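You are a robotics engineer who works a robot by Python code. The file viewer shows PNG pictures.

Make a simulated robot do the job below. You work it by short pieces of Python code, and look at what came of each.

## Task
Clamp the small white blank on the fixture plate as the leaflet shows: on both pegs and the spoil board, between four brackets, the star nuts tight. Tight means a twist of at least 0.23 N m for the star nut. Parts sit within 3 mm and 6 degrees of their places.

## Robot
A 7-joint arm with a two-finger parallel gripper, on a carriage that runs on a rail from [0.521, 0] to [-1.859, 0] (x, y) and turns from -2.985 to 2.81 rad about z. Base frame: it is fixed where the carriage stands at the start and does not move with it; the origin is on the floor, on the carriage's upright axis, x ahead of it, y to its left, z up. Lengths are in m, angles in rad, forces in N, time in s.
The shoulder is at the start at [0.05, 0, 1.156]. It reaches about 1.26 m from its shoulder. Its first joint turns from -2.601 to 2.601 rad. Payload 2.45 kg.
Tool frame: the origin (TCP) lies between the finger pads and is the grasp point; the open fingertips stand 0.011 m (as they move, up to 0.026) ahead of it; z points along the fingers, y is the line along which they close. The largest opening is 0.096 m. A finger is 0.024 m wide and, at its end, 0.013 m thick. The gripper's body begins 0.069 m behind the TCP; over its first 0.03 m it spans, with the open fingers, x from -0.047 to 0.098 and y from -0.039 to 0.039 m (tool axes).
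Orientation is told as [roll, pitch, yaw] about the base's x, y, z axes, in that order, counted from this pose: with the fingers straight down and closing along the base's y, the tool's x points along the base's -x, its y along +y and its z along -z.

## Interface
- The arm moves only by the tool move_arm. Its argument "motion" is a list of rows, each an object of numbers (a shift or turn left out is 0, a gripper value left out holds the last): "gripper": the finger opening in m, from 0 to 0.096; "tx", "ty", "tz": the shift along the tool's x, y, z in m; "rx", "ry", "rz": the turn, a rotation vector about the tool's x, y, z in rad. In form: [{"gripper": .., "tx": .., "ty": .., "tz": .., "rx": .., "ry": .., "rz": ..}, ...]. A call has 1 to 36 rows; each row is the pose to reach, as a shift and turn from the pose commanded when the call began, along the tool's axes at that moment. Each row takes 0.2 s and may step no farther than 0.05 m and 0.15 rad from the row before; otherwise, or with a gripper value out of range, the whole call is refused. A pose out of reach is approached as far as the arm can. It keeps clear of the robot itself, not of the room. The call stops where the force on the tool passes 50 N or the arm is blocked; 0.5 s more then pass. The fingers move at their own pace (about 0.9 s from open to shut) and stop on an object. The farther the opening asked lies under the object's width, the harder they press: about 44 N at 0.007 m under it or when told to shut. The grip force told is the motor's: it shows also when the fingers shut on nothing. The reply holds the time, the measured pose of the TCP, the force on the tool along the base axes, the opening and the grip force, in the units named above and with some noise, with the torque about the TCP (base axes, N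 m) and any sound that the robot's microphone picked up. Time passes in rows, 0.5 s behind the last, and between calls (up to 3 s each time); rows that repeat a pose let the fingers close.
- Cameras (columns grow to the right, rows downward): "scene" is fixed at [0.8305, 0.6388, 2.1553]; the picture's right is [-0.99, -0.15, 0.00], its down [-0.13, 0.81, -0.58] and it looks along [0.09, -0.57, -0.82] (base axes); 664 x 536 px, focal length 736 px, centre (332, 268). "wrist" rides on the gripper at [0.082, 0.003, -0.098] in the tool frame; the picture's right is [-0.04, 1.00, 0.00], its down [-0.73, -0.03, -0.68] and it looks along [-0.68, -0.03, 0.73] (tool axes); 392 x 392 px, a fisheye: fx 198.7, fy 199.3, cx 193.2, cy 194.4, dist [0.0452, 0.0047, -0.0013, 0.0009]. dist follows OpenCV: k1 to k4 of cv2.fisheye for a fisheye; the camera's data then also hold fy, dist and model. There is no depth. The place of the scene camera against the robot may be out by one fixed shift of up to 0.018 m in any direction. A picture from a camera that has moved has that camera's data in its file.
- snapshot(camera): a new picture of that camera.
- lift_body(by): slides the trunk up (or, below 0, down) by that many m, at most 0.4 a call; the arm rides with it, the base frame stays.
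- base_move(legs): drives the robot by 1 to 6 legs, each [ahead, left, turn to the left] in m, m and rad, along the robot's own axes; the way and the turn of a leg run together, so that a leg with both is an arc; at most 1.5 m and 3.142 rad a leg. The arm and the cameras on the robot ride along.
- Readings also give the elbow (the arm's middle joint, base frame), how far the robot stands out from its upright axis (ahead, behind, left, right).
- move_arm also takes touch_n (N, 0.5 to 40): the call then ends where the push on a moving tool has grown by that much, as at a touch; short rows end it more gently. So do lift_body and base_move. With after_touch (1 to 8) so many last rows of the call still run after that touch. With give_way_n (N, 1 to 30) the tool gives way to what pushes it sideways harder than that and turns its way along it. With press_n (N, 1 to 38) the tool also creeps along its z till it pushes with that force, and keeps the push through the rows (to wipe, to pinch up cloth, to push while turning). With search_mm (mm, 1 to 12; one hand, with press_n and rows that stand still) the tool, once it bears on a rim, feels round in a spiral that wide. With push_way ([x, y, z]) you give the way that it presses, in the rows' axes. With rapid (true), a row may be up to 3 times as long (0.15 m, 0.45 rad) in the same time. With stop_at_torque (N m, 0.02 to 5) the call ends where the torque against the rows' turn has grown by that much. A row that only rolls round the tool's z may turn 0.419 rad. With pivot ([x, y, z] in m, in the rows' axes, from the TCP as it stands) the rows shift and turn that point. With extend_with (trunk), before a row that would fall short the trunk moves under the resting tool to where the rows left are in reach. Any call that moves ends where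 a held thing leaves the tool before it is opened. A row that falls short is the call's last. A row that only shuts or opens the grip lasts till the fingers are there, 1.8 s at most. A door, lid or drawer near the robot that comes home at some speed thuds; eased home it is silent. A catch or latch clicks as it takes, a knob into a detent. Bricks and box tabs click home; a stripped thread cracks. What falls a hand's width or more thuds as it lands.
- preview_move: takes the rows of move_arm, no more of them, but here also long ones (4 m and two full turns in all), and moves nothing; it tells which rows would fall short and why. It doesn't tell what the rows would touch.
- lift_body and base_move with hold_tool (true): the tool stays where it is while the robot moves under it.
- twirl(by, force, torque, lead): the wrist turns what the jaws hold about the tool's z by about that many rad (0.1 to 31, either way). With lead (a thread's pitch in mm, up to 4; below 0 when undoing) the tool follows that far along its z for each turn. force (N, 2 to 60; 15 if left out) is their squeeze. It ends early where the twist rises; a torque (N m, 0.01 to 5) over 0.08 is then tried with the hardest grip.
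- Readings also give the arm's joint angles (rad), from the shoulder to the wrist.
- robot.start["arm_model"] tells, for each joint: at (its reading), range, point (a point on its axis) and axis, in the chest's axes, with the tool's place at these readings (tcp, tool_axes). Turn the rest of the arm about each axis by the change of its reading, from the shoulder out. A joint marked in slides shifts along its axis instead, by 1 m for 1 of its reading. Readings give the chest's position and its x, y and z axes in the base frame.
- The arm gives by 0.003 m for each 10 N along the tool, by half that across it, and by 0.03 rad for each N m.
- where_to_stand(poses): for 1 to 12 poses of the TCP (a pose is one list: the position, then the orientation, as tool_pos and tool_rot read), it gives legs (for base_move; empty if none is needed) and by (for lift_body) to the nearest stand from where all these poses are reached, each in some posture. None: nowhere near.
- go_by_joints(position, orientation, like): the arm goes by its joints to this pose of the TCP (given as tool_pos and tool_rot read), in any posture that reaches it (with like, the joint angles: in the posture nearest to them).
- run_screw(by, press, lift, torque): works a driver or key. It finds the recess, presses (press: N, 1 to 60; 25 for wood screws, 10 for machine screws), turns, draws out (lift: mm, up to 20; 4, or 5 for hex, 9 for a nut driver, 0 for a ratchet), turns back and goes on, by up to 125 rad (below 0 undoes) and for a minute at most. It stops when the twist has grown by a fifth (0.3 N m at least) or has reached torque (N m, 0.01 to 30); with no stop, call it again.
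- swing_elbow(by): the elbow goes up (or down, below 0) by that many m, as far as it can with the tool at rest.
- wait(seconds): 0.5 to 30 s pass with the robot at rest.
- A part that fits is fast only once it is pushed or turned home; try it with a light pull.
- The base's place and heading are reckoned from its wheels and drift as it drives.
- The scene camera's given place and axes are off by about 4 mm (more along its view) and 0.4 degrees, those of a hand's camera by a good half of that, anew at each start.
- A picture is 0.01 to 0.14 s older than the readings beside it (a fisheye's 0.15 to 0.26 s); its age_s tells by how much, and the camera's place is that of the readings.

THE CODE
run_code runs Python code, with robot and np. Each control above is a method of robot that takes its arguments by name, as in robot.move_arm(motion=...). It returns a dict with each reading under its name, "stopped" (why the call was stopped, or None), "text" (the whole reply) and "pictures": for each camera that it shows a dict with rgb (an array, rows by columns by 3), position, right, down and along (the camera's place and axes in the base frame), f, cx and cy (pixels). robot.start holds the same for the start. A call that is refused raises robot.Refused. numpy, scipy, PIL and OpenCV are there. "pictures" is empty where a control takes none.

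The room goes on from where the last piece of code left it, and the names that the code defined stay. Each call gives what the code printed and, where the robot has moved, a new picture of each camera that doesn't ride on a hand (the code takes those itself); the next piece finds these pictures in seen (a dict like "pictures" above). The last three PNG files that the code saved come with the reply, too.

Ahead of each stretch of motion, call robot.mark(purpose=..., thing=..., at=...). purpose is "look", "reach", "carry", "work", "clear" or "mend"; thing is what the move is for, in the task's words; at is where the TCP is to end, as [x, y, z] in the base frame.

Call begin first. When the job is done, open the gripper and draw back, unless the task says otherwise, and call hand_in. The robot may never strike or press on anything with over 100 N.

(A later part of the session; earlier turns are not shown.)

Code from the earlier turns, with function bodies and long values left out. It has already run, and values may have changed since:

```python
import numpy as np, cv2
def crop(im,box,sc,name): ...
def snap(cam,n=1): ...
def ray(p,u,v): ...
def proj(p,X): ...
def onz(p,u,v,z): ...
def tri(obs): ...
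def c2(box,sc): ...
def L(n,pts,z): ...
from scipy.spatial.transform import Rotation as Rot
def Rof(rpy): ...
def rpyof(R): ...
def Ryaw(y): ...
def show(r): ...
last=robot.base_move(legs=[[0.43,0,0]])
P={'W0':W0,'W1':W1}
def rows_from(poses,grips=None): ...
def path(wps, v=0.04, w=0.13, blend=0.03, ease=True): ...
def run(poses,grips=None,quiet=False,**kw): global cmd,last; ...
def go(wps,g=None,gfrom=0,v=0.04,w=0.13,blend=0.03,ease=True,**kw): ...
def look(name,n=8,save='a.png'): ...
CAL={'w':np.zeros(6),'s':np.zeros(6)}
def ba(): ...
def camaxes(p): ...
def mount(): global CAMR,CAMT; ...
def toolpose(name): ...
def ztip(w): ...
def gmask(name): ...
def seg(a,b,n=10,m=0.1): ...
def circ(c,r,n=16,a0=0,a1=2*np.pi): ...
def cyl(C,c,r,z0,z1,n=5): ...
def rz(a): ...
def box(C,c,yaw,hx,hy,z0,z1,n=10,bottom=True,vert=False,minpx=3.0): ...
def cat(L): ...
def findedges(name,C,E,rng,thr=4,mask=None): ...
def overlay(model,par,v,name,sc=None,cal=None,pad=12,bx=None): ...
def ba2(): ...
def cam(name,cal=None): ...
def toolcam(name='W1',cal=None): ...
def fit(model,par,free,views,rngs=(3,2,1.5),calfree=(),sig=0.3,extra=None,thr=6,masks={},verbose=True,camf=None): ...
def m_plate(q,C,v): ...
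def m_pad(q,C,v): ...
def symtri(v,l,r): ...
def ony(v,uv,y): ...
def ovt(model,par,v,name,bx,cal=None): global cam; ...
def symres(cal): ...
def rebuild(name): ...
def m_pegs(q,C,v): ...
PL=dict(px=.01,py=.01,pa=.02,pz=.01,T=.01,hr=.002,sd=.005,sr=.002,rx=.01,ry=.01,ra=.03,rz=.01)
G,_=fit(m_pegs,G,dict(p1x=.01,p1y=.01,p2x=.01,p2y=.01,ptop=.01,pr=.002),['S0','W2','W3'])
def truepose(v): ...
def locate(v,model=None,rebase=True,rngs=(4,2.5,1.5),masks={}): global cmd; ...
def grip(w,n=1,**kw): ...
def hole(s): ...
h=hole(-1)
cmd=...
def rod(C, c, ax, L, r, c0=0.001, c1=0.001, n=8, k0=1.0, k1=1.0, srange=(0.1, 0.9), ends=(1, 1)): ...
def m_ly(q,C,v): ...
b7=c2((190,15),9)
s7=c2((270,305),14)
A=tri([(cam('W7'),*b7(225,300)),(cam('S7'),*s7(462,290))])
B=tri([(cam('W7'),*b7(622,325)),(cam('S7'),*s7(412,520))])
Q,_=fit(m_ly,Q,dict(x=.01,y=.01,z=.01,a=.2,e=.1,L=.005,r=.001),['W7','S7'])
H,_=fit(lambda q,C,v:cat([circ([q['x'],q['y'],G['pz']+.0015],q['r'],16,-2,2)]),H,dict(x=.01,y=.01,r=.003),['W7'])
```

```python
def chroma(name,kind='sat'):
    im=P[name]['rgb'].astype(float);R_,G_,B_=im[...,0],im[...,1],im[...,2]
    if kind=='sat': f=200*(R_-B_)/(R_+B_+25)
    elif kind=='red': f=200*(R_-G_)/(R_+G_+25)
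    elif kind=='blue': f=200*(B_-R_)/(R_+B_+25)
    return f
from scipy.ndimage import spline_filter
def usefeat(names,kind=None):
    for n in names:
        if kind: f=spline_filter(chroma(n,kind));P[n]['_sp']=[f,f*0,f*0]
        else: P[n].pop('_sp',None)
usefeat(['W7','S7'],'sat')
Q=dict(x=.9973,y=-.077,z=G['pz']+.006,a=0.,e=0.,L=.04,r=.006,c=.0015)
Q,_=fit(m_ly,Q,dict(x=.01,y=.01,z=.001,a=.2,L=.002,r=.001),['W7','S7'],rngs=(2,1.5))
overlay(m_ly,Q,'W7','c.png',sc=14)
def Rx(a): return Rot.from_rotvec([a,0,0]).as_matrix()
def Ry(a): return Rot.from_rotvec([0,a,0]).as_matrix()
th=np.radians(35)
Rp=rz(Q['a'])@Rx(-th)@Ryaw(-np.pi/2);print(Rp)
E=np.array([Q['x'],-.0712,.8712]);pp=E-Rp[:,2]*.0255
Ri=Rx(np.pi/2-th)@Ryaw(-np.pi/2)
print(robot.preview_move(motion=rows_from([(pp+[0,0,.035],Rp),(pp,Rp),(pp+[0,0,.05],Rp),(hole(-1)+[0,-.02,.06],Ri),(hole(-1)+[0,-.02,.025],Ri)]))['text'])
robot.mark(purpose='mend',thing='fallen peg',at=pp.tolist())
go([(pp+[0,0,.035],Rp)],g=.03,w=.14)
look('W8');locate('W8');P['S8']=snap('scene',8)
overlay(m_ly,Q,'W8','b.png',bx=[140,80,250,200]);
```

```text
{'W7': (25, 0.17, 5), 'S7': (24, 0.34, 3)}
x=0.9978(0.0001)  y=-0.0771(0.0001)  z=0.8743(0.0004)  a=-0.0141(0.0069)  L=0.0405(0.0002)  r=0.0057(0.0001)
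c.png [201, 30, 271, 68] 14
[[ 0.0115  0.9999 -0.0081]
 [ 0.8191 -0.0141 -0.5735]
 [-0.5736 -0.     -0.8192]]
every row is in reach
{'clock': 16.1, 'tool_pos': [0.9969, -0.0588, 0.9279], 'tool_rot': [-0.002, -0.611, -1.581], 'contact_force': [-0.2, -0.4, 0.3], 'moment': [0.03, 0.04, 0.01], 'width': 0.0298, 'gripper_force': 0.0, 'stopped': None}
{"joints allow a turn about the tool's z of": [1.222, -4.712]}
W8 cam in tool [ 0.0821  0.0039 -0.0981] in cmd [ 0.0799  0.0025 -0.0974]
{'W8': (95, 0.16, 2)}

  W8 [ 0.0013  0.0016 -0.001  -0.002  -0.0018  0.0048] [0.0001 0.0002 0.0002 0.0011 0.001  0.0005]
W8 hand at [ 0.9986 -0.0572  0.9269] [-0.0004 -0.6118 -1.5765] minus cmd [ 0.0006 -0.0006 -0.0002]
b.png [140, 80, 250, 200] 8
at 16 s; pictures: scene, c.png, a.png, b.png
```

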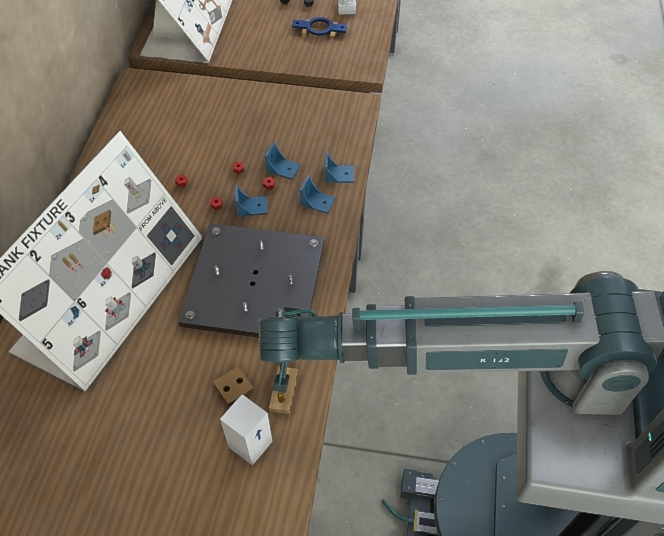

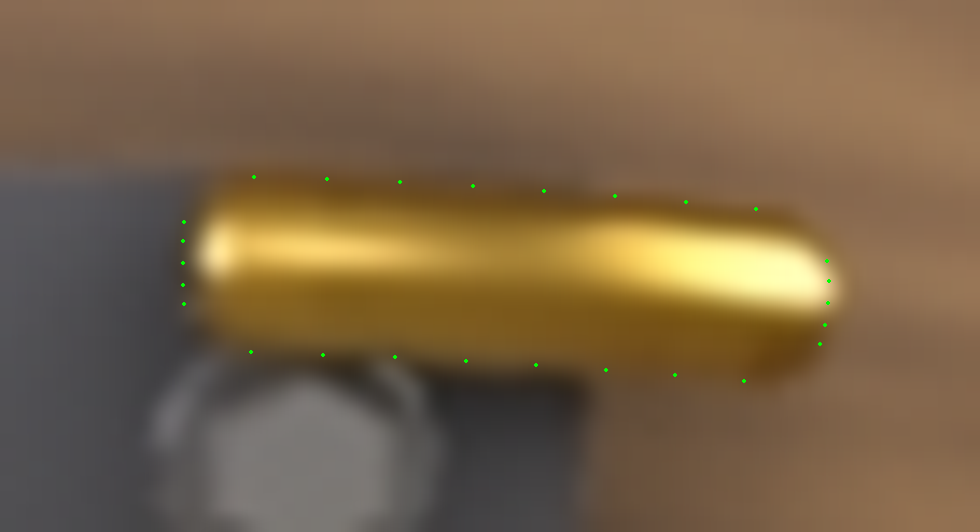

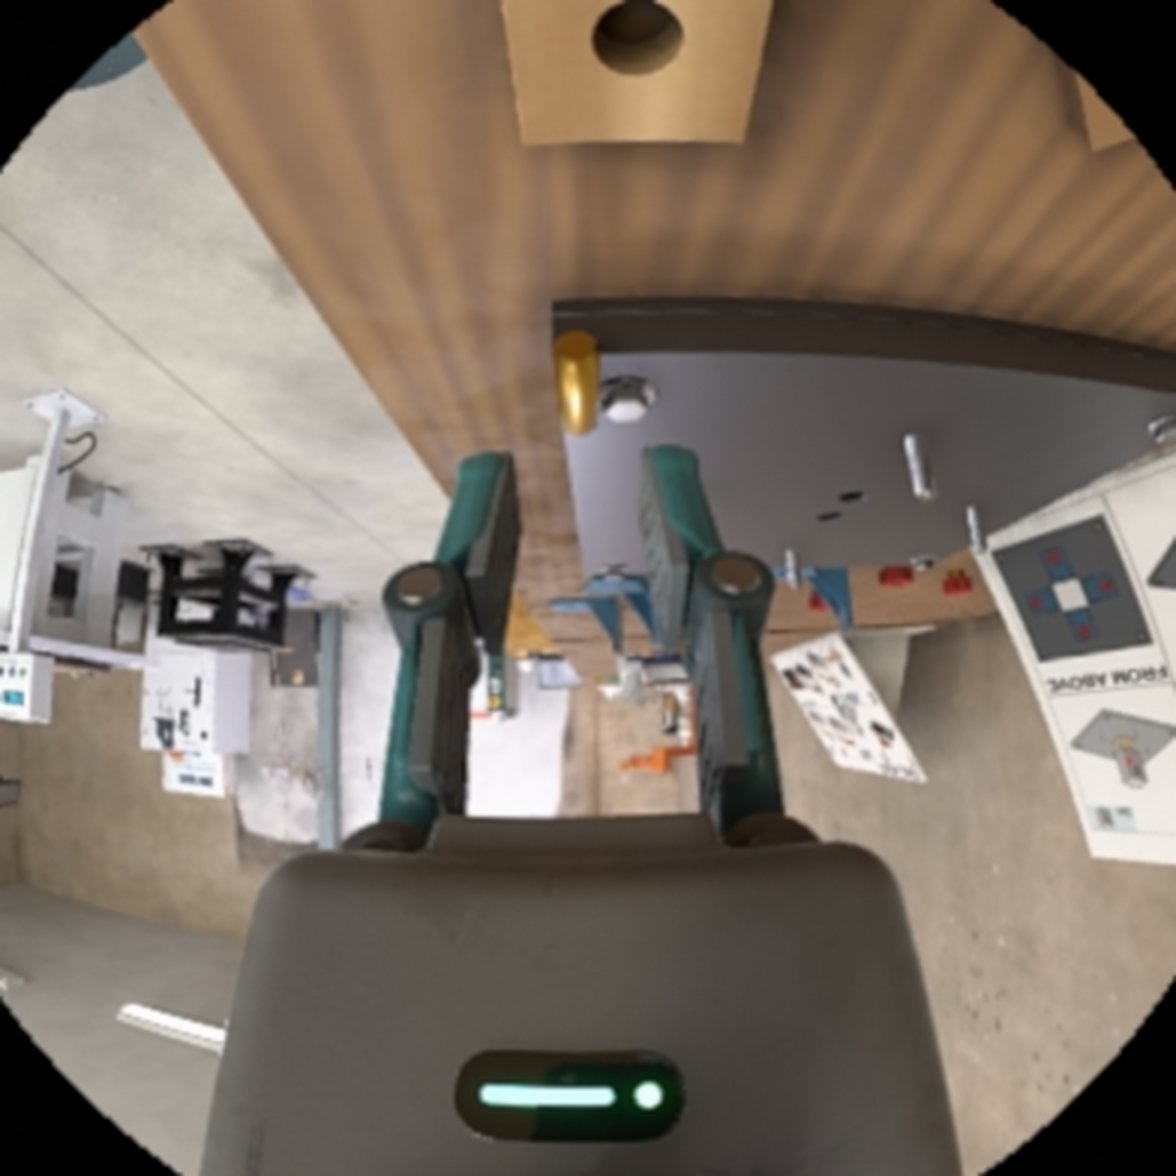

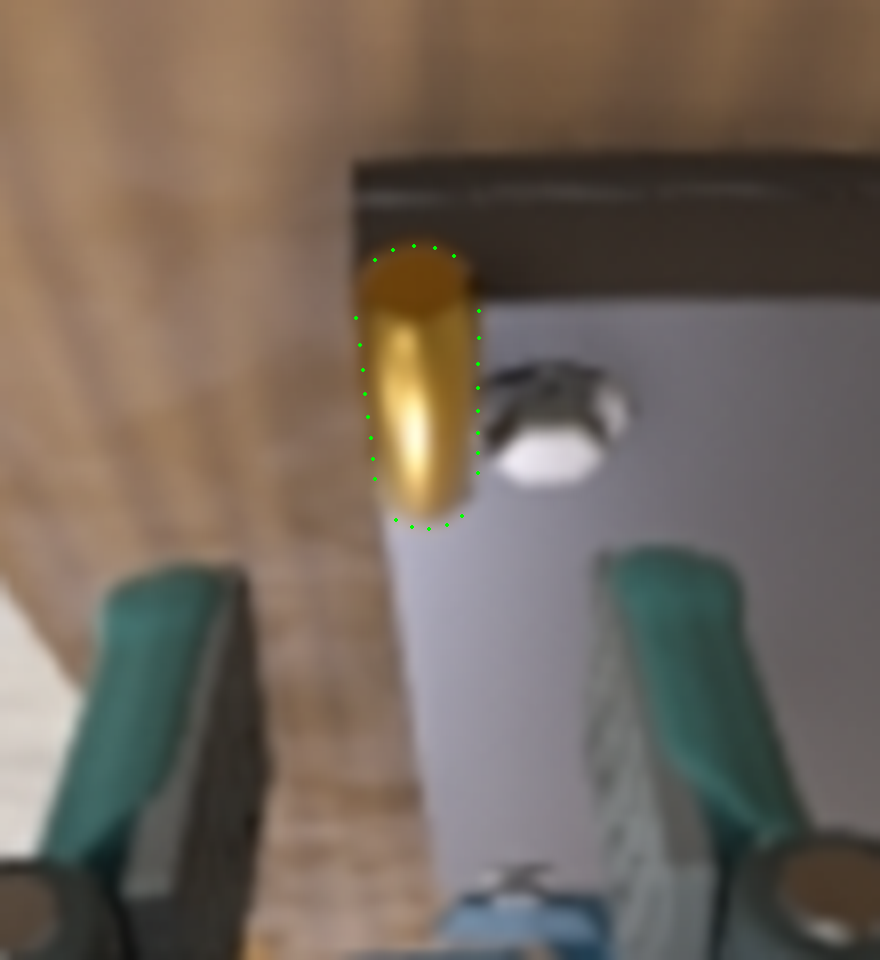

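```python
usefeat(['W7','S7'])
VW=['W1','W2','W3','W4','W5','W7','W8']
G,cal1=fit(m_plate,G,PL,['S0']+VW,rngs=(1.5,1.5),calfree=['w','s']+VW,extra=lambda q,c:symres(c)/.2)
CAL.update(cal1);print(toolcam()['position'])
usefeat(['W7','S7','W8'],'sat')
Q.update(z=G['pz']+.006,r=.006,L=.04)
Q,_=fit(m_ly,Q,dict(x=.01,y=.01,z=.001,a=.2,L=.002,r=.001),['W7','S7','W8'],rngs=(2.5,1.5))
usefeat(['W7','S7','W8'])
cmd[0]=truepose('W8')[0]
Rp=rz(Q['a'])@Rx(-th)@Ryaw(-np.pi/2)
E=np.array([Q['x'],G['py']+.13-.0012,G['pz']+.0036]);pp=E-Rp[:,2]*.0255
print(cmd[0],pp)
go([(pp,Rp)],v=.012,touch_n=4)
look('W9');locate('W9')
overlay(m_ly,Q,'W9','b.png',bx=[140,100,250,220]);
```

```text
{'S0': (113, 0.11, 12), 'W1': (87, 0.11, 5), 'W2': (66, 0.13, 3), 'W3': (99, 0.16, 4), 'W4': (77, 0.11, 1), 'W5': (79, 0.11, 4), 'W7': (88, 0.12, 2), 'W8': (95, 0.11, 2)}
px=1.1203(0.0009)  py=-0.2004(0.0009)  pa=-0.0014(0.0016)  pz=0.8682(0.0018)  T=0.8490(0.0018)  hr=0.0056(0.0001)  sd=0.0796(0.0001)  sr=0.0040(0.0001)  rx=1.0103(0.0009)  ry=0.0399(0.0009)  ra=-0.0002(0.0024)  rz=0.8645(0.0018)
  w [ 0.0002 -0.0005 -0.0007 -0.0011  0.0009  0.0021] [0.0009 0.0016 0.0011 0.0013 0.0016 0.001 ]
  s [ 0.0102  0.0035 -0.0045 -0.0025 -0.0004  0.0043] [0.0038 0.0047 0.003  0.0029 0.0025 0.0019]
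  W1 [-0.0002  0.0003  0.0001  0.0009  0.0022 -0.0023] [0.0008 0.0006 0.0008 0.0018 0.0021 0.0017]
  W2 [-0.0007 -0.0016  0.0001 -0.0006  0.0004  0.0001] [0.0005 0.0005 0.0004 0.0015 0.0018 0.0014]
  W3 [ 0.0009 -0.0009  0.0003 -0.0023 -0.0001  0.0008] [0.0005 0.0004 0.0004 0.0015 0.0019 0.0012]
  W4 [-0.0001  0.0006  0.001  -0.0007 -0.0005  0.0005] [0.0005 0.0004 0.0004 0.0016 0.0018 0.0013]
  W5 [-0.0001  0.0007 -0.001   0.0028 -0.0006  0.0007] [0.0005 0.0004 0.0004 0.0015 0.0018 0.0013]
  W7 [ 0.0001  0.0008 -0.0003 -0.0037 -0.0013 -0.0002] [0.0004 0.0005 0.0004 0.0014 0.0018 0.0012]
  W8 [ 0.0002  0.0001 -0.0001 -0.001  -0.001   0.0034] [0.0009 0.0009 0.0006 0.0015 0.0013 0.0013]
[ 0.0832  0.0027 -0.098 ]
{'W7': (25, 0.19, 4), 'S7': (25, 0.31, 9), 'W8': (23, 0.14, 3)}
x=0.9970(0.0001)  y=-0.0774(0.0001)  z=0.8738(0.0001)  a=-0.0170(0.0056)  L=0.0403(0.0002)  r=0.0057(0.0001)
[ 0.9975 -0.0587  0.9278] [ 0.9972 -0.057   0.8926]
{'clock': 18.0, 'tool_pos': [0.9976, -0.0573, 0.8938], 'tool_rot': [-0.002, -0.611, -1.579], 'contact_force': [0.6, 0.1, -0.1], 'moment': [-0.02, -0.02, -0.05], 'width': 0.0298, 'gripper_force': 0.1, 'stopped': None}
{"joints allow a turn about the tool's z of": [1.222, -4.712]}
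W9 cam in tool [ 0.0819  0.0031 -0.0986] in cmd [ 0.081   0.0026 -0.0994]
{'W9': (87, 0.12, 6)}

  W9 [-0.0003  0.0005  0.0002 -0.0006  0.0003  0.0019] [0.0001 0.0002 0.0001 0.0008 0.0009 0.0005]
W9 hand at [ 0.9976 -0.0568  0.8942] [-0.0034 -0.6102 -1.5756] minus cmd [0.0003 0.0002 0.0015]
b.png [140, 100, 250, 220] 8
at 18 s; pictures: scene, a.png, b.png
```

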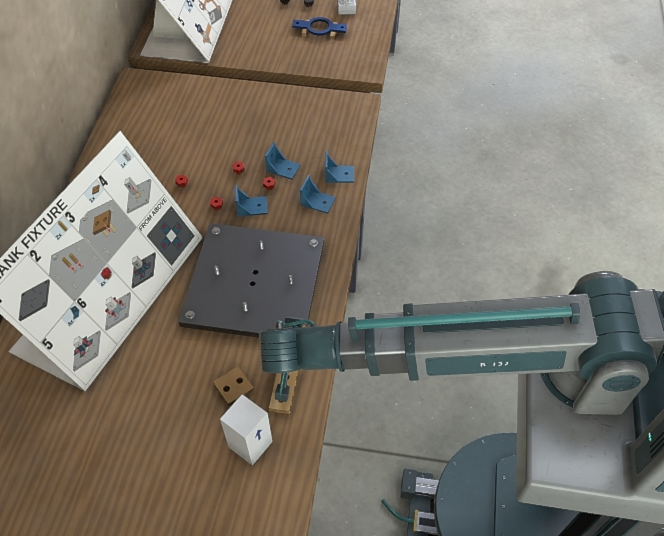

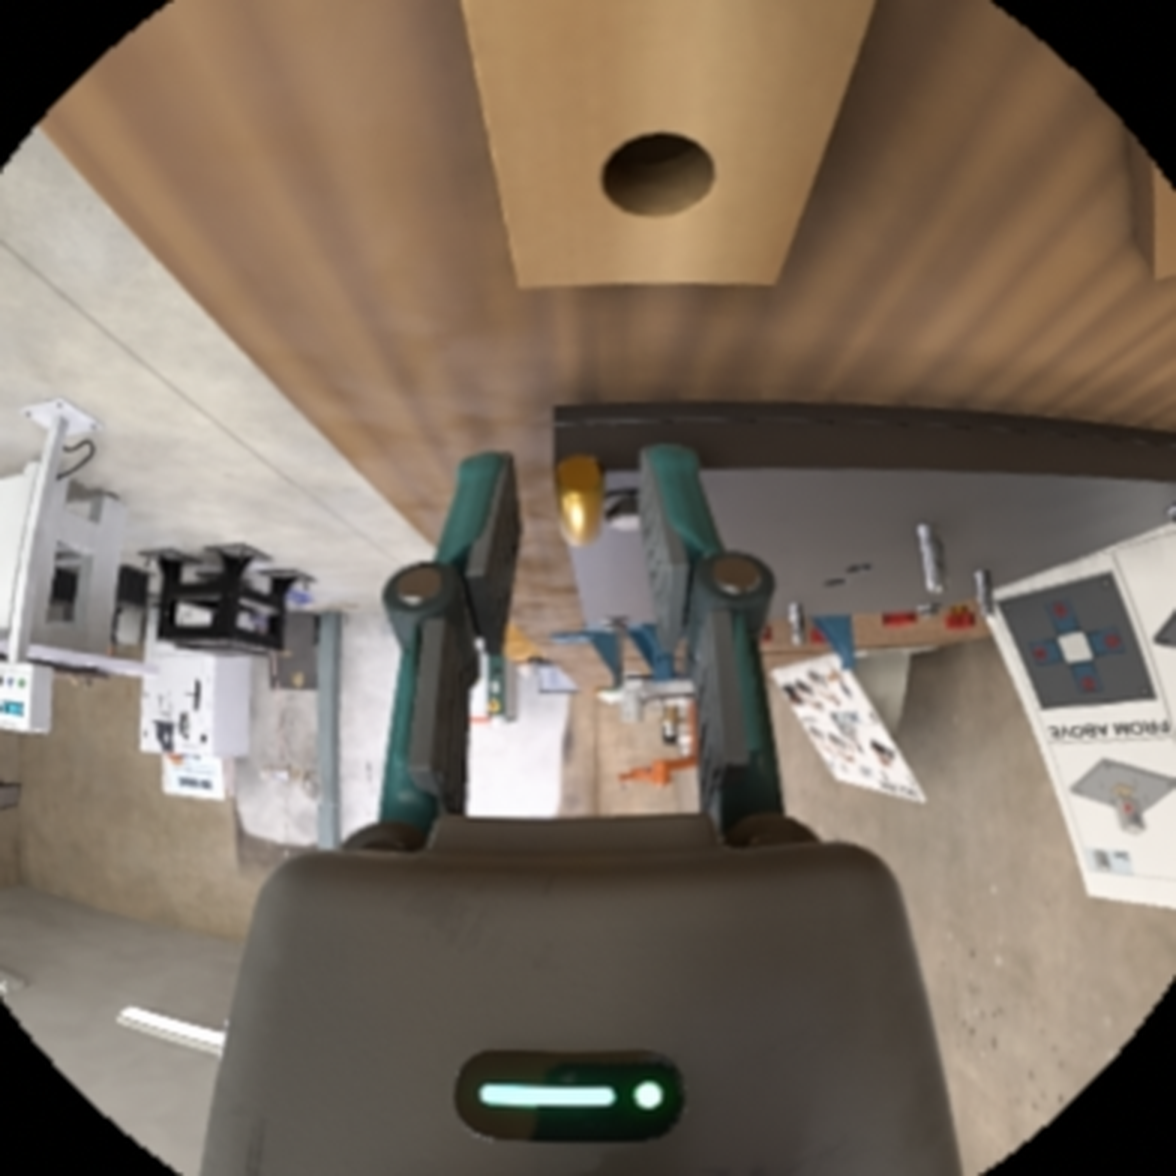

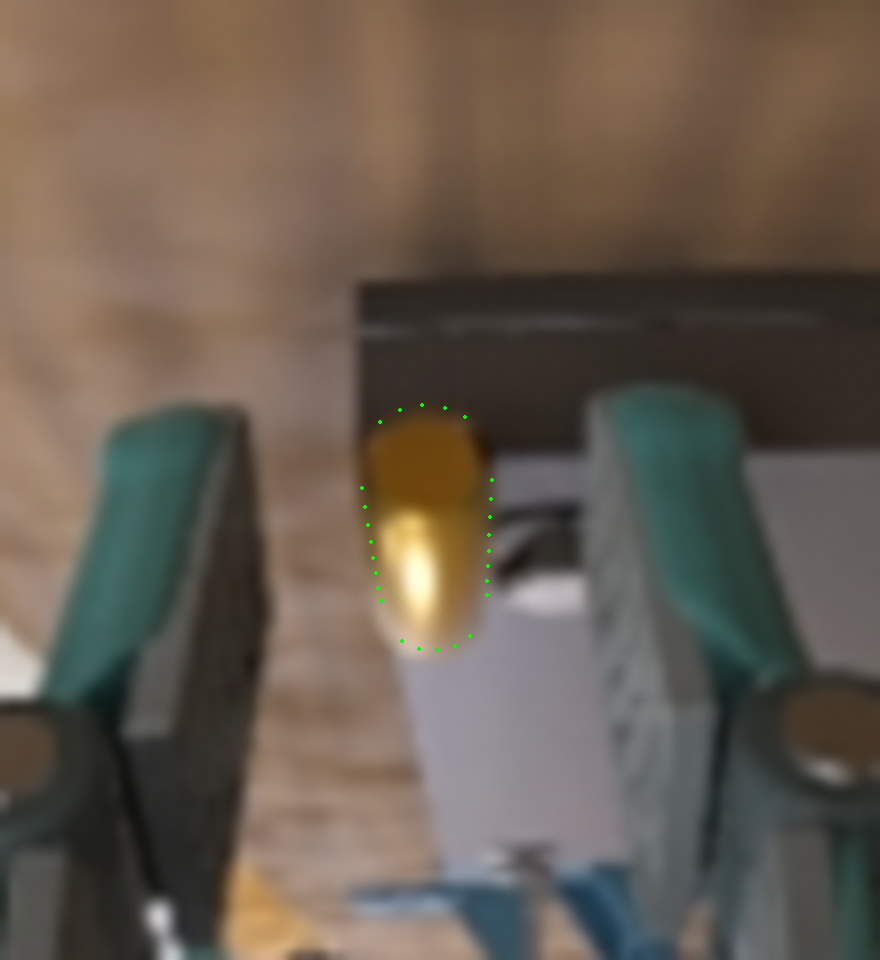

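```python
run([(pp+[0,-.0005,-.0003],Rp)],[0.007])
look('W10',save=None);locate('W10')
overlay(m_ly,Q,'W10','a.png',bx=[150,120,240,220]);
if last['width']>.009 and last['gripper_force']>15:
    go([(cmd[0]+[0,0,.02],Rp)],v=.01)
    look('W11',save=None);locate('W11');crop(P['W11']['rgb'],[150,120,240,220],10,'b.png')
```

```text
{'clock': 19.5, 'tool_pos': [0.9969, -0.0572, 0.892], 'tool_rot': [-0.001, -0.611, -1.581], 'contact_force': [2.3, 2.0, 3.4], 'moment': [0.02, -0.06, 0.07], 'width': 0.0121, 'gripper_force': 22.2, 'stopped': None}
{"joints allow a turn about the tool's z of": [1.222, -4.712]}
W10 cam in tool [ 0.0825  0.0028 -0.0988] in cmd [ 0.0829  0.0018 -0.0987]
{'W10': (86, 0.17, 7)}

  W10 [ 0.0009  0.0003 -0.0007  0.0022  0.0004  0.0001] [0.0001 0.0002 0.0001 0.0009 0.0009 0.0005]
W10 hand at [ 0.998  -0.0567  0.8915] [-0.002  -0.6085 -1.5791] minus cmd [ 0.0008  0.0008 -0.0009]
a.png [150, 120, 240, 220] 10
{'clock': 20.4, 'tool_pos': [0.9971, -0.0574, 0.9122], 'tool_rot': [-0.001, -0.607, -1.58], 'contact_force': [-0.4, 0.2, 1.4], 'moment': [-0.02, 0.0, 0.0], 'width': 0.0121, 'gripper_force': 22.4, 'stopped': None}
{"joints allow a turn about the tool's z of": [1.222, -4.712]}
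W11 cam in tool [ 0.0831  0.0039 -0.0975] in cmd [ 0.0817  0.0021 -0.0981]
{'W11': (88, 0.12, 4)}

  W11 [-0.0007 -0.0007 -0.0026  0.0001 -0.0003  0.0003] [0.0001 0.0002 0.0002 0.001  0.0009 0.0005]
W11 hand at [ 0.9967 -0.058   0.9095] [-0.0018 -0.6083 -1.5801] minus cmd [-0.0013 -0.0013 -0.0019]
at 20 s; pictures: scene, a.png, b.png
```

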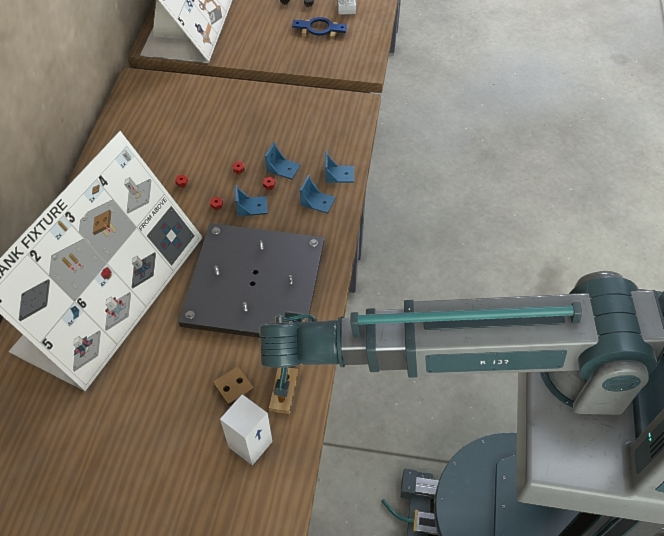

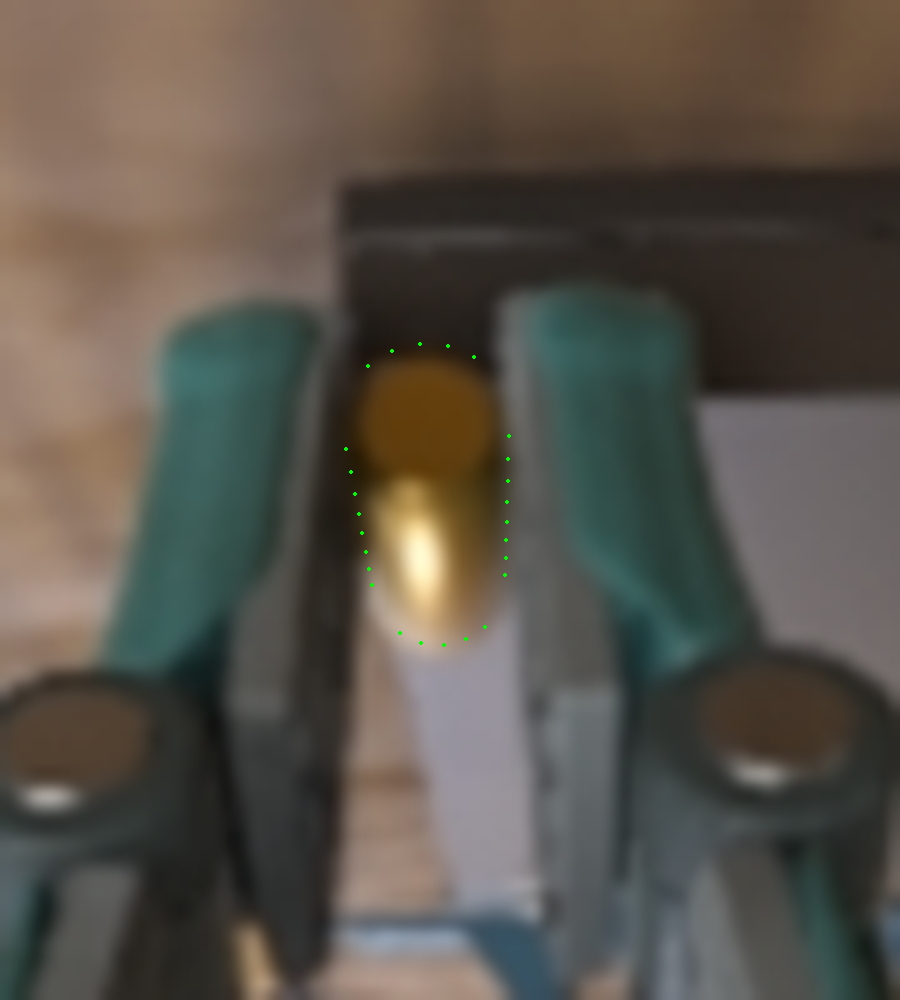

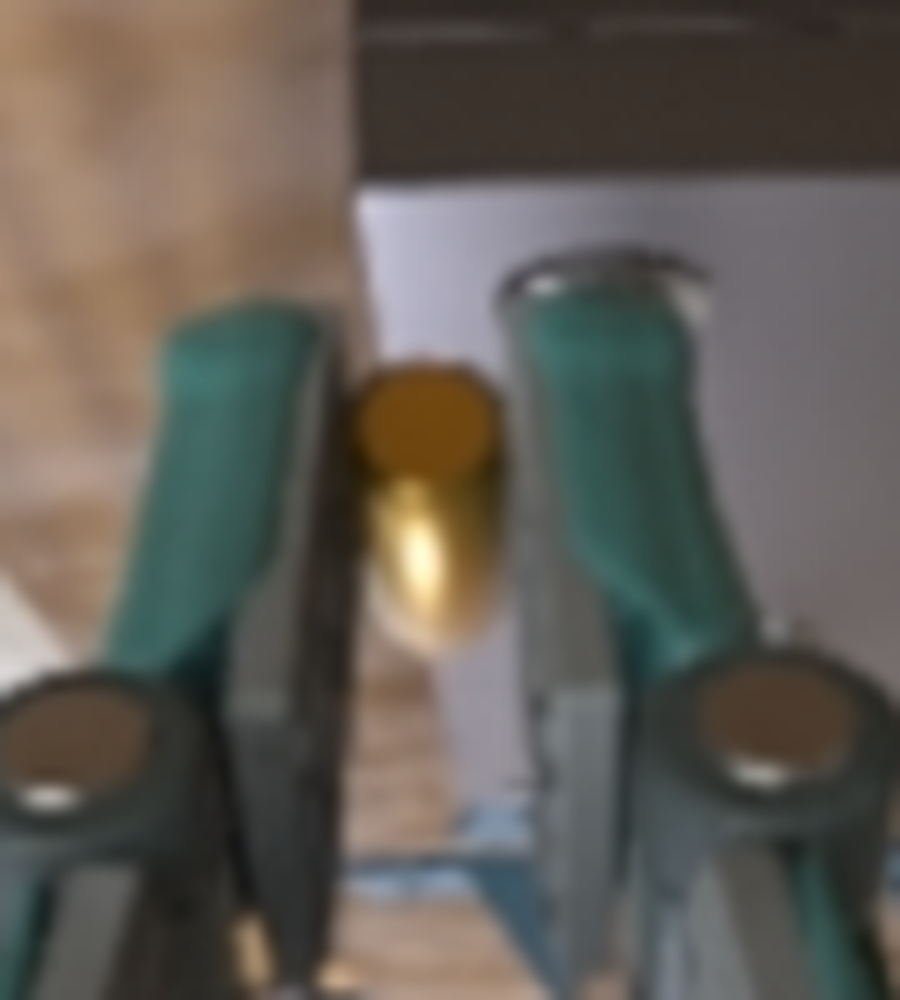

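```python
look('W11b',save=None);locate('W11b',rebase=False)
t10,R10=truepose('W10')
pegc=R10.T@(np.array([Q['x'],Q['y'],G['pz']+.006])-t10);pega=R10.T@np.array([-np.sin(Q['a']),np.cos(Q['a']),0]);print(pegc,pega)
pegc[1]=0;pega[1]=0;pega/=np.linalg.norm(pega)
pegtip=pegc-.02*pega
cmd[0]=np.array([.9974,-.0574,.9118])
def path(wps,v=0.04,w=0.13,blend=0.03,ease=True):
    pts=[(cmd[0],cmd[1])]+[(np.array(p,float),R) for p,R in wps]
    X=[];Qs=[];
    for (a,Ra),(b,Rb) in zip(pts[:-1],pts[1:]):
        rv=Rot.from_matrix(Ra.T@Rb).as_rotvec()
        c=max(np.linalg.norm(b-a)/v,np.linalg.norm(rv)/w); n=max(2,int(c*200))
        for s in np.arange(n)/n: X.append(a+(b-a)*s);Qs.append((Ra,rv*s))
    X.append(pts[-1][0]);Qs.append((pts[-1][1],np.zeros(3)));X=np.array(X);N=len(X)
    h=int(blend/v*200) if len(wps)>1 else 0
    n=max(1,int(np.ceil((N-1)/200)))
    if ease: sp_=np.r_[0.45,np.ones(n-1),0.55,0.2,0.03] if n>1 else np.array([1,.4,.05])
    else: sp_=np.ones(n)
    idx=np.round(np.cumsum(sp_)/sp_.sum()*(N-1)).astype(int)
    out=[]
    for i in idx:
        k=min(h,i,N-1-i); out.append((X[i-k:i+k+1].mean(0),Qs[i][0]@Rot.from_rotvec(Qs[i][1]).as_matrix()))
    return out
def align(R,a,to):
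    v=R@a;c=np.cross(v,to);return Rot.from_rotvec(c/max(np.linalg.norm(c),1e-12)*np.arctan2(np.linalg.norm(c),v@to)).as_matrix()@R
UP=np.array([0,0,1.])
Ri=align(Rx(np.pi/2-th)@Ryaw(-np.pi/2),pega,UP);h=hole(-1)
def at(tipw,R,tip): return np.array(tipw)-R@tip
Rm=Rx(.2-th)@Ryaw(-np.pi/2);Rn=Rx(np.pi/2-th-.15)@Ryaw(-np.pi/2)
wps=[(np.array([1.005,-.07,.945]),Rm),(at(h+[-.008,.008,.04],Rn,pegtip),Rn),(at(h+[0,0,.012],Ri,pegtip),Ri)]
ps=path(wps,w=.14,blend=.03)
for p,R in ps: print(p+R@pegtip,end=' ')
robot.mark(purpose='mend',thing='fallen peg',at=at(h-[0,0,.012],Ri,pegtip).tolist())
run(ps);look('W12');locate('W12');P['S12']=snap('scene',8)
def m_held(q,C,v):
    t,R=truepose(q['view']);a=np.array([np.cos(q['b']),q['ay'],np.sin(q['b'])]);tip=np.array([q['x'],q['y'],q['z']])
    return rod(C,t+R@(tip+.02*a),R@a,.04,q['r'],.0012,.0012)
HP=dict(view='W12',x=pegtip[0],y=0.,z=pegtip[2],b=np.arctan2(pega[2],pega[0]),ay=0.,r=.006)
both=lambda q,C,v:cat([m_held(q,C,v),m_plate(G,C,v)])
overlay(both,HP,'W12','b.png',bx=[150,130,240,230]);overlay(both,HP,'S12','c.png',bx=[220,220,300,300]);
```

```text
W11b cam in tool [ 0.0831  0.0039 -0.0975] in cmd [ 0.0817  0.0034 -0.1004]
{'W11b': (89, 0.12, 6)}

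  W11b [-0.0007 -0.0007 -0.0026  0.0001 -0.0003  0.0002] [0.0001 0.0002 0.0002 0.001  0.0009 0.0005]
W11b hand at [ 0.9967 -0.058   0.9095] [-0.0018 -0.6083 -1.5802] minus cmd [ 0. -0. -0.]
[-0.0071 -0.0009  0.026 ] [ 0.8205  0.0076 -0.5716]
[ 0.9991 -0.1007  0.9019] [ 1.0054 -0.1071  0.915 ] [ 1.0151 -0.1174  0.9166] [ 1.0264 -0.129   0.9132] [ 1.0377 -0.1401  0.9103] [ 1.049  -0.1509  0.908 ] [ 1.0603 -0.1613  0.9064] [ 1.0716 -0.1714  0.9055] [ 1.0829 -0.1815  0.9053] [ 1.0942 -0.1914  0.9058] [ 1.1055 -0.2013  0.9067] [ 1.1148 -0.2099  0.8973] [ 1.1188 -0.2138  0.8855] [ 1.1201 -0.2152  0.8809] [ 1.1203 -0.2154  0.8802] {'clock': 23.7, 'tool_pos': [1.1207, -0.2321, 0.9204], 'tool_rot': [-0.002, 0.962, -1.568], 'contact_force': [-0.9, -0.9, 0.2], 'moment': [-0.01, 0.02, -0.04], 'width': 0.0121, 'gripper_force': 22.1, 'stopped': None}
{"joints allow a turn about the tool's z of": [1.92, -4.014]}
W12 cam in tool [ 0.0819  0.0045 -0.0977] in cmd [ 0.082   0.0052 -0.0969]
{'W12': (98, 0.18, 9)}

  W12 [-0.0007 -0.0014 -0.001  -0.0003  0.0028 -0.0018] [0.0001 0.0001 0.0001 0.0008 0.0009 0.0006]
W12 hand at [ 1.1205 -0.2335  0.9193] [-0.0074  0.9619 -1.573 ] minus cmd [ 0.0002 -0.0008 -0.0015]
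b.png [150, 130, 240, 230] 10
c.png [220, 220, 300, 300] 10
at 24 s; pictures: scene, a.png, b.png, c.png
```

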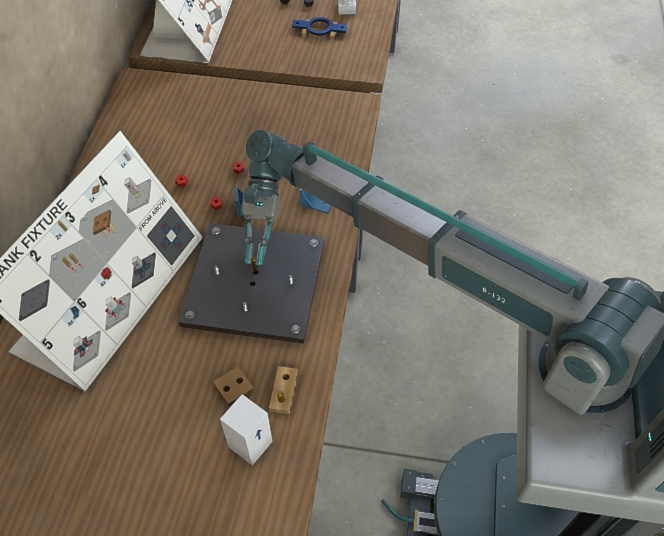

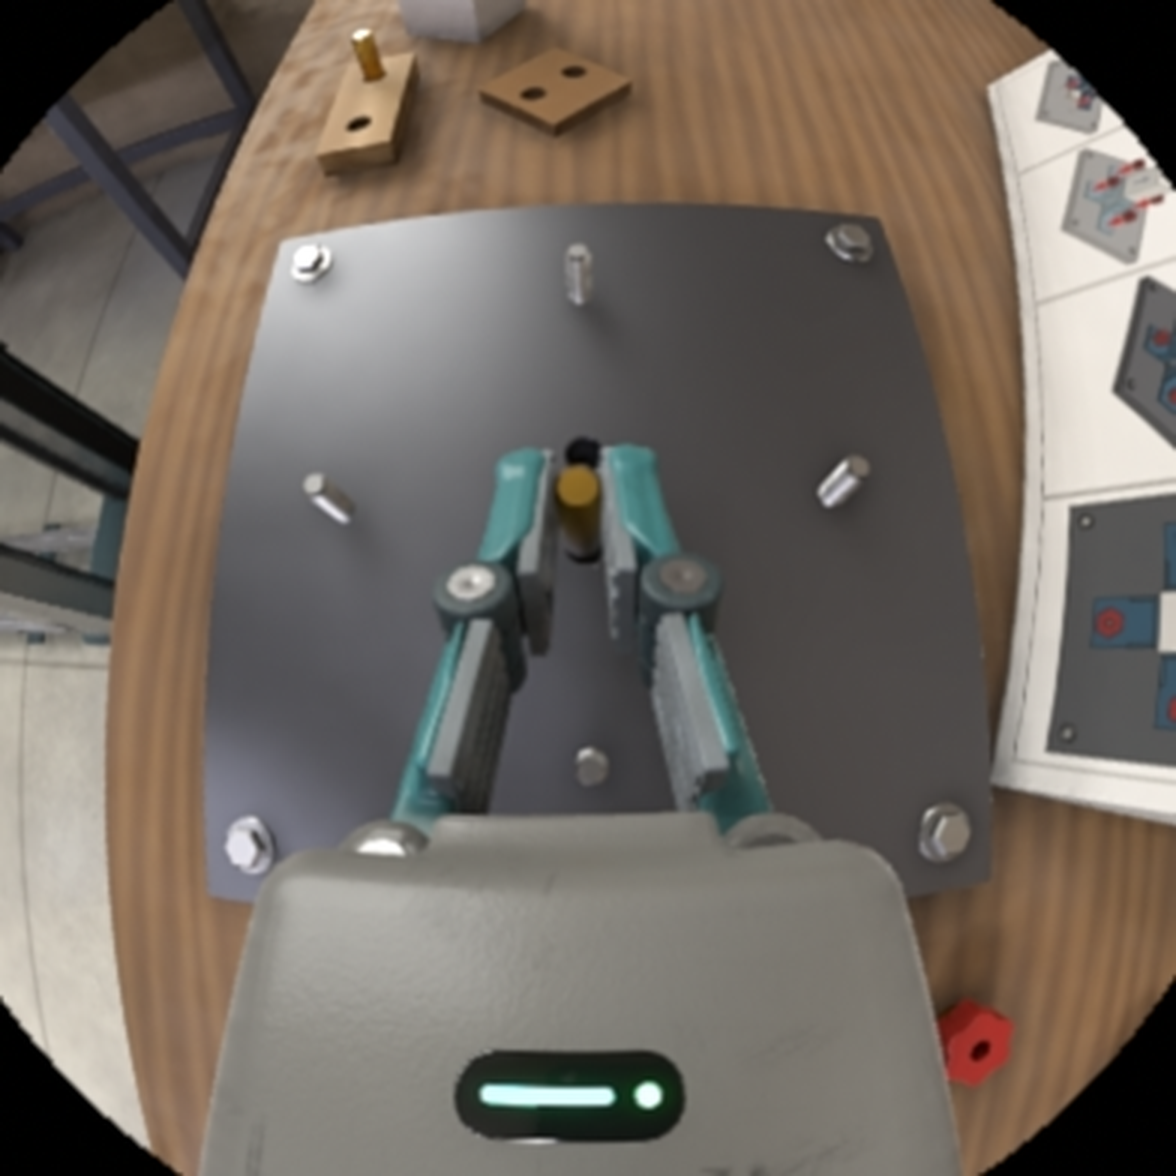

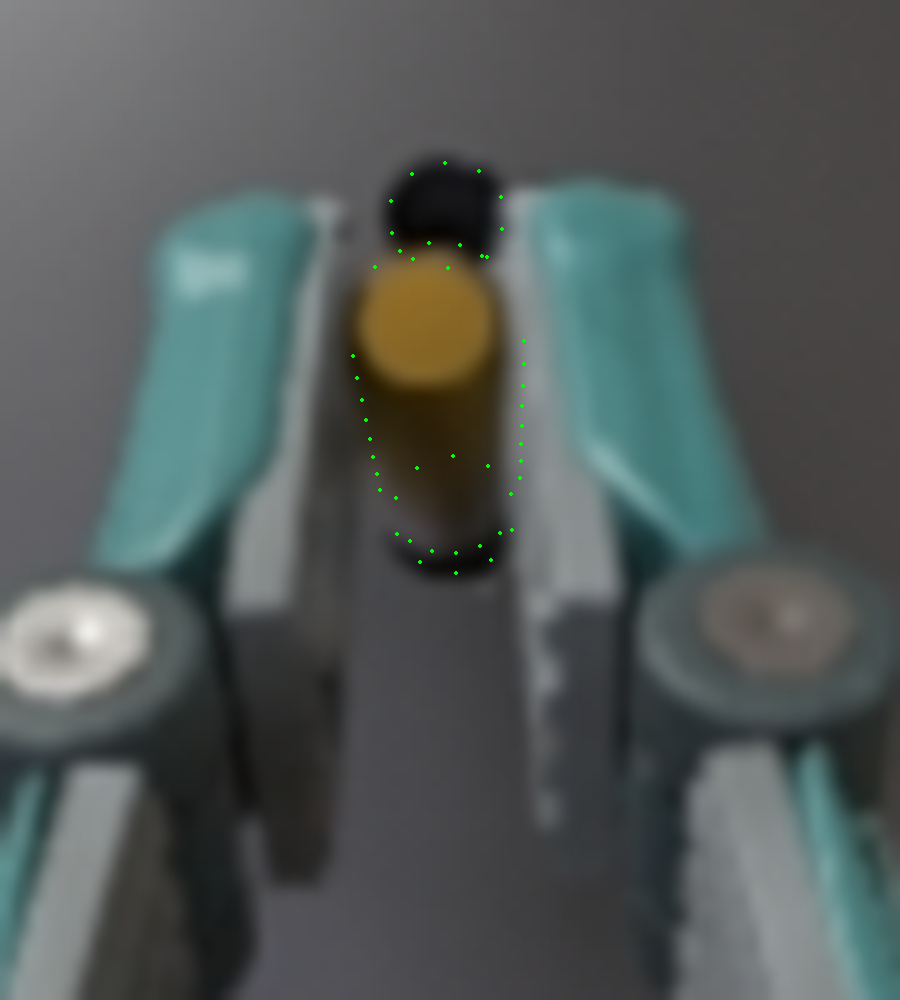

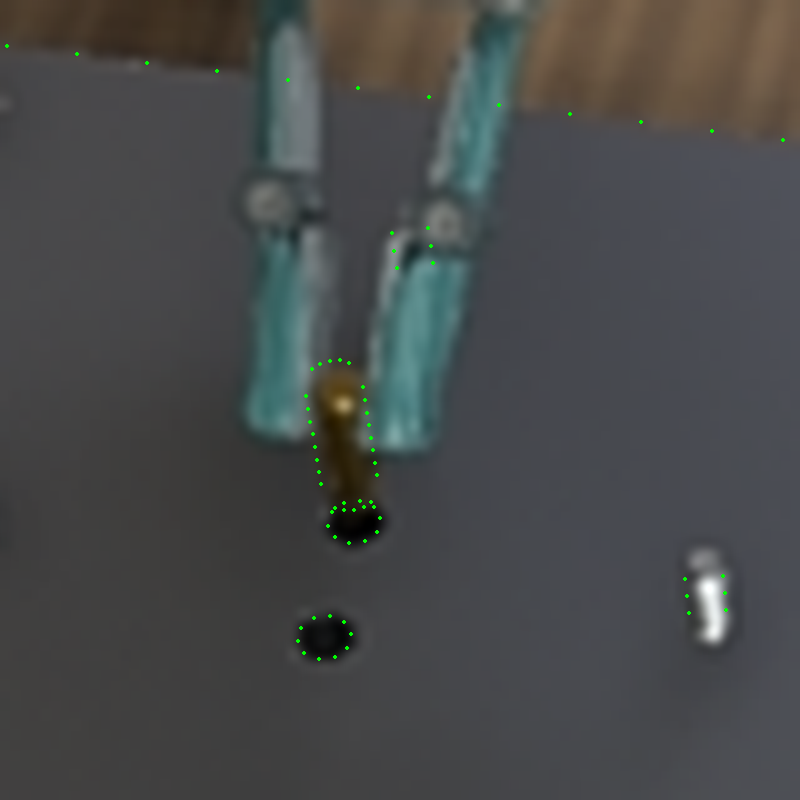

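```python
k6=c2((150,110),10);k12=c2((150,130),10);k5=c2((140,120),9)
MID=[(k6(425,410),[.011,0,.026]),(k6(424,815),[.011,0,-.019]),(k12(426,321),pegc+.02*pega)]
def midres(cal):
    C=toolcam('W1',cal);return np.array([proj(C,X)[0]-uv[0] for uv,X in MID])
print(midres(CAL))
VW=['W1','W2','W3','W4','W5','W7','W8','W9','W10','W12']
G,cal1=fit(m_plate,G,PL,['S0']+VW,rngs=(1.5,),calfree=['w','s']+VW,extra=lambda q,c:np.r_[symres(c)/.2,np.tile(midres(c),12)/.6])
CAL.update(cal1);print(toolcam()['position'],midres(CAL))
usefeat(['W7','S7','W8','W9'],'sat')
Q.update(z=G['pz']+.006,r=.006,L=.04)
Q,_=fit(m_ly,Q,dict(x=.01,y=.01,z=.001,a=.2,L=.002,r=.001),['W7','S7','W8','W9'],rngs=(2.5,1.5))
usefeat(['W7','S7','W8','W9'])
t10,R10=truepose('W10')
pegc=R10.T@(np.array([Q['x'],Q['y'],G['pz']+.006])-t10);print(pegc);pegc[1]=0;pegtip=pegc-.02*pega
HP.update(x=pegtip[0],z=pegtip[2]);overlay(both,HP,'W12','b.png',bx=[170,140,220,200]);
t,R=truepose('W12');print('tip-hole',t+R@pegtip-hole(-1),R@pega)
```

```text
[0.9298 1.2659 0.9826]
{'S0': (113, 0.1, 11), 'W1': (87, 0.12, 6), 'W2': (66, 0.11, 2), 'W3': (99, 0.13, 4), 'W4': (78, 0.14, 1), 'W5': (80, 0.12, 4), 'W7': (74, 0.12, 0), 'W8': (95, 0.12, 3), 'W9': (89, 0.12, 6), 'W10': (85, 0.14, 5), 'W12': (98, 0.18, 8)}
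px=1.1207(0.0004)  py=-0.2000(0.0004)  pa=-0.0013(0.0013)  pz=0.8695(0.0007)  T=0.8501(0.0007)  hr=0.0056(0.0000)  sd=0.0796(0.0001)  sr=0.0040(0.0000)  rx=1.0108(0.0004)  ry=0.0404(0.0004)  ra=-0.0005(0.0020)  rz=0.8658(0.0007)
  w [ 0.0009  0.0005 -0.0014 -0.0013  0.0008  0.0021] [0.0002 0.0006 0.0006 0.0011 0.0012 0.0009]
  s [ 0.01    0.0022 -0.0061 -0.0031 -0.0005  0.0043] [0.0037 0.0047 0.0026 0.0029 0.0024 0.0017]
  W1 [-0.0001  0.0002  0.0001  0.0007  0.0016 -0.002 ] [0.0008 0.0006 0.0008 0.0017 0.002  0.0016]
  W2 [-0.0006 -0.0018  0.0002 -0.001   0.0004  0.0001] [0.0005 0.0004 0.0004 0.0014 0.0017 0.0013]
  W3 [ 0.001  -0.0011  0.0003 -0.0024 -0.0002  0.0007] [0.0004 0.0004 0.0004 0.0014 0.0018 0.0011]
  W4 [ 0.0001  0.0005  0.001  -0.0009 -0.0007  0.0003] [0.0004 0.0004 0.0004 0.0015 0.0018 0.0011]
  W5 [-0.      0.0005 -0.001   0.0028 -0.0009  0.0006] [0.0004 0.0004 0.0004 0.0015 0.0018 0.0011]
  W7 [ 0.0004  0.0004 -0.0002 -0.003  -0.0008  0.0007] [0.0004 0.0004 0.0004 0.0013 0.0017 0.0011]
  W8 [-0.      0.0001  0.     -0.0013 -0.0007  0.0034] [0.0004 0.0005 0.0004 0.0014 0.0012 0.0011]
  W9 [-0.0005  0.0005  0.0003 -0.0005  0.0002  0.002 ] [0.0004 0.0005 0.0004 0.0013 0.0011 0.0011]
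  W10 [ 0.0008  0.0003 -0.0006  0.0019  0.0005  0.0001] [0.0004 0.0005 0.0004 0.0013 0.0012 0.0011]
  W12 [-0.001   0.0003 -0.0001 -0.0002  0.0025 -0.0017] [0.0005 0.0008 0.0006 0.0013 0.0015 0.0014]
[ 0.0829  0.0034 -0.0993] [ 0.0048  0.0322 -0.0004]
{'W7': (22, 0.26, 2), 'S7': (25, 0.33, 7), 'W8': (25, 0.31, 3), 'W9': (24, 0.31, 3)}
x=0.9972(0.0001)  y=-0.0770(0.0001)  z=0.8751(0.0001)  a=-0.0347(0.0046)  L=0.0407(0.0002)  r=0.0055(0.0000)
[-0.0075 -0.0005  0.0247]
b.png [170, 140, 220, 200] 10
tip-hole [-0.0007 -0.0009  0.0104] [0.0039 0.0004 1.    ]
at 24 s; pictures: b.png
```

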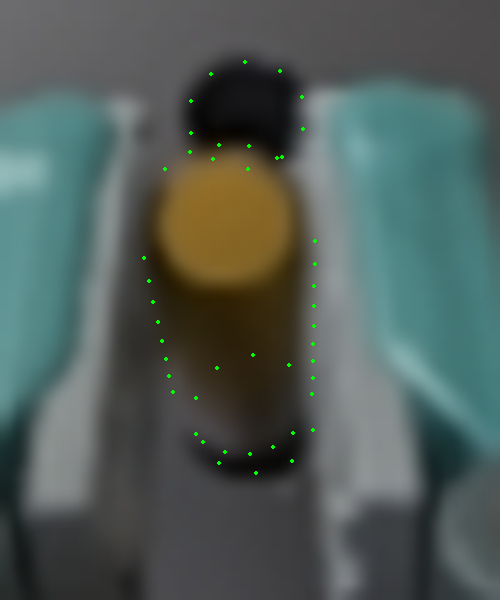

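```python
cmd[0]=truepose('W12')[0];d=hole(-1)-(t+R@pegtip)
p0=cmd[0]+d
ps=[(p0+[0,0,z],cmd[1]) for z in [.006,.003,.001,-.001,-.003,-.006,-.009,-.012,-.013]]
run(ps,touch_n=6)
look('W13',save=None);locate('W13');HP['view']='W13';P['S13']=snap('scene',8)
t,R=truepose('W13');print('tip-hole',t+R@pegtip-hole(-1),R@pega)
overlay(both,HP,'W13','b.png',bx=[150,130,240,230]);overlay(both,HP,'S13','c.png',bx=[220,220,300,300]);
```

```text
{'clock': 25.7, 'tool_pos': [1.1206, -0.2317, 0.897], 'tool_rot': [-0.004, 0.962, -1.571], 'contact_force': [0.3, 0.3, 0.7], 'moment': [0.05, 0.0, -0.04], 'width': 0.0121, 'gripper_force': 21.7, 'stopped': None}
{"joints allow a turn about the tool's z of": [1.92, -4.014]}
W13 cam in tool [ 0.0832  0.0043 -0.0971] in cmd [ 0.083   0.0044 -0.0978]
{'W13': (98, 0.18, 9)}

  W13 [-0.      0.0007  0.001   0.0016  0.0008 -0.    ] [0.0001 0.0001 0.0001 0.0007 0.0008 0.0006]
W13 hand at [ 1.1211 -0.2308  0.8981] [-0.0042  0.9622 -1.5704] minus cmd [0.0002 0.0002 0.0013]
tip-hole [ 0.0003  0.0002 -0.0117] [0.0024 0.0001 1.    ]
b.png [150, 130, 240, 230] 10
c.png [220, 220, 300, 300] 10
at 26 s; pictures: scene, b.png, c.png
```

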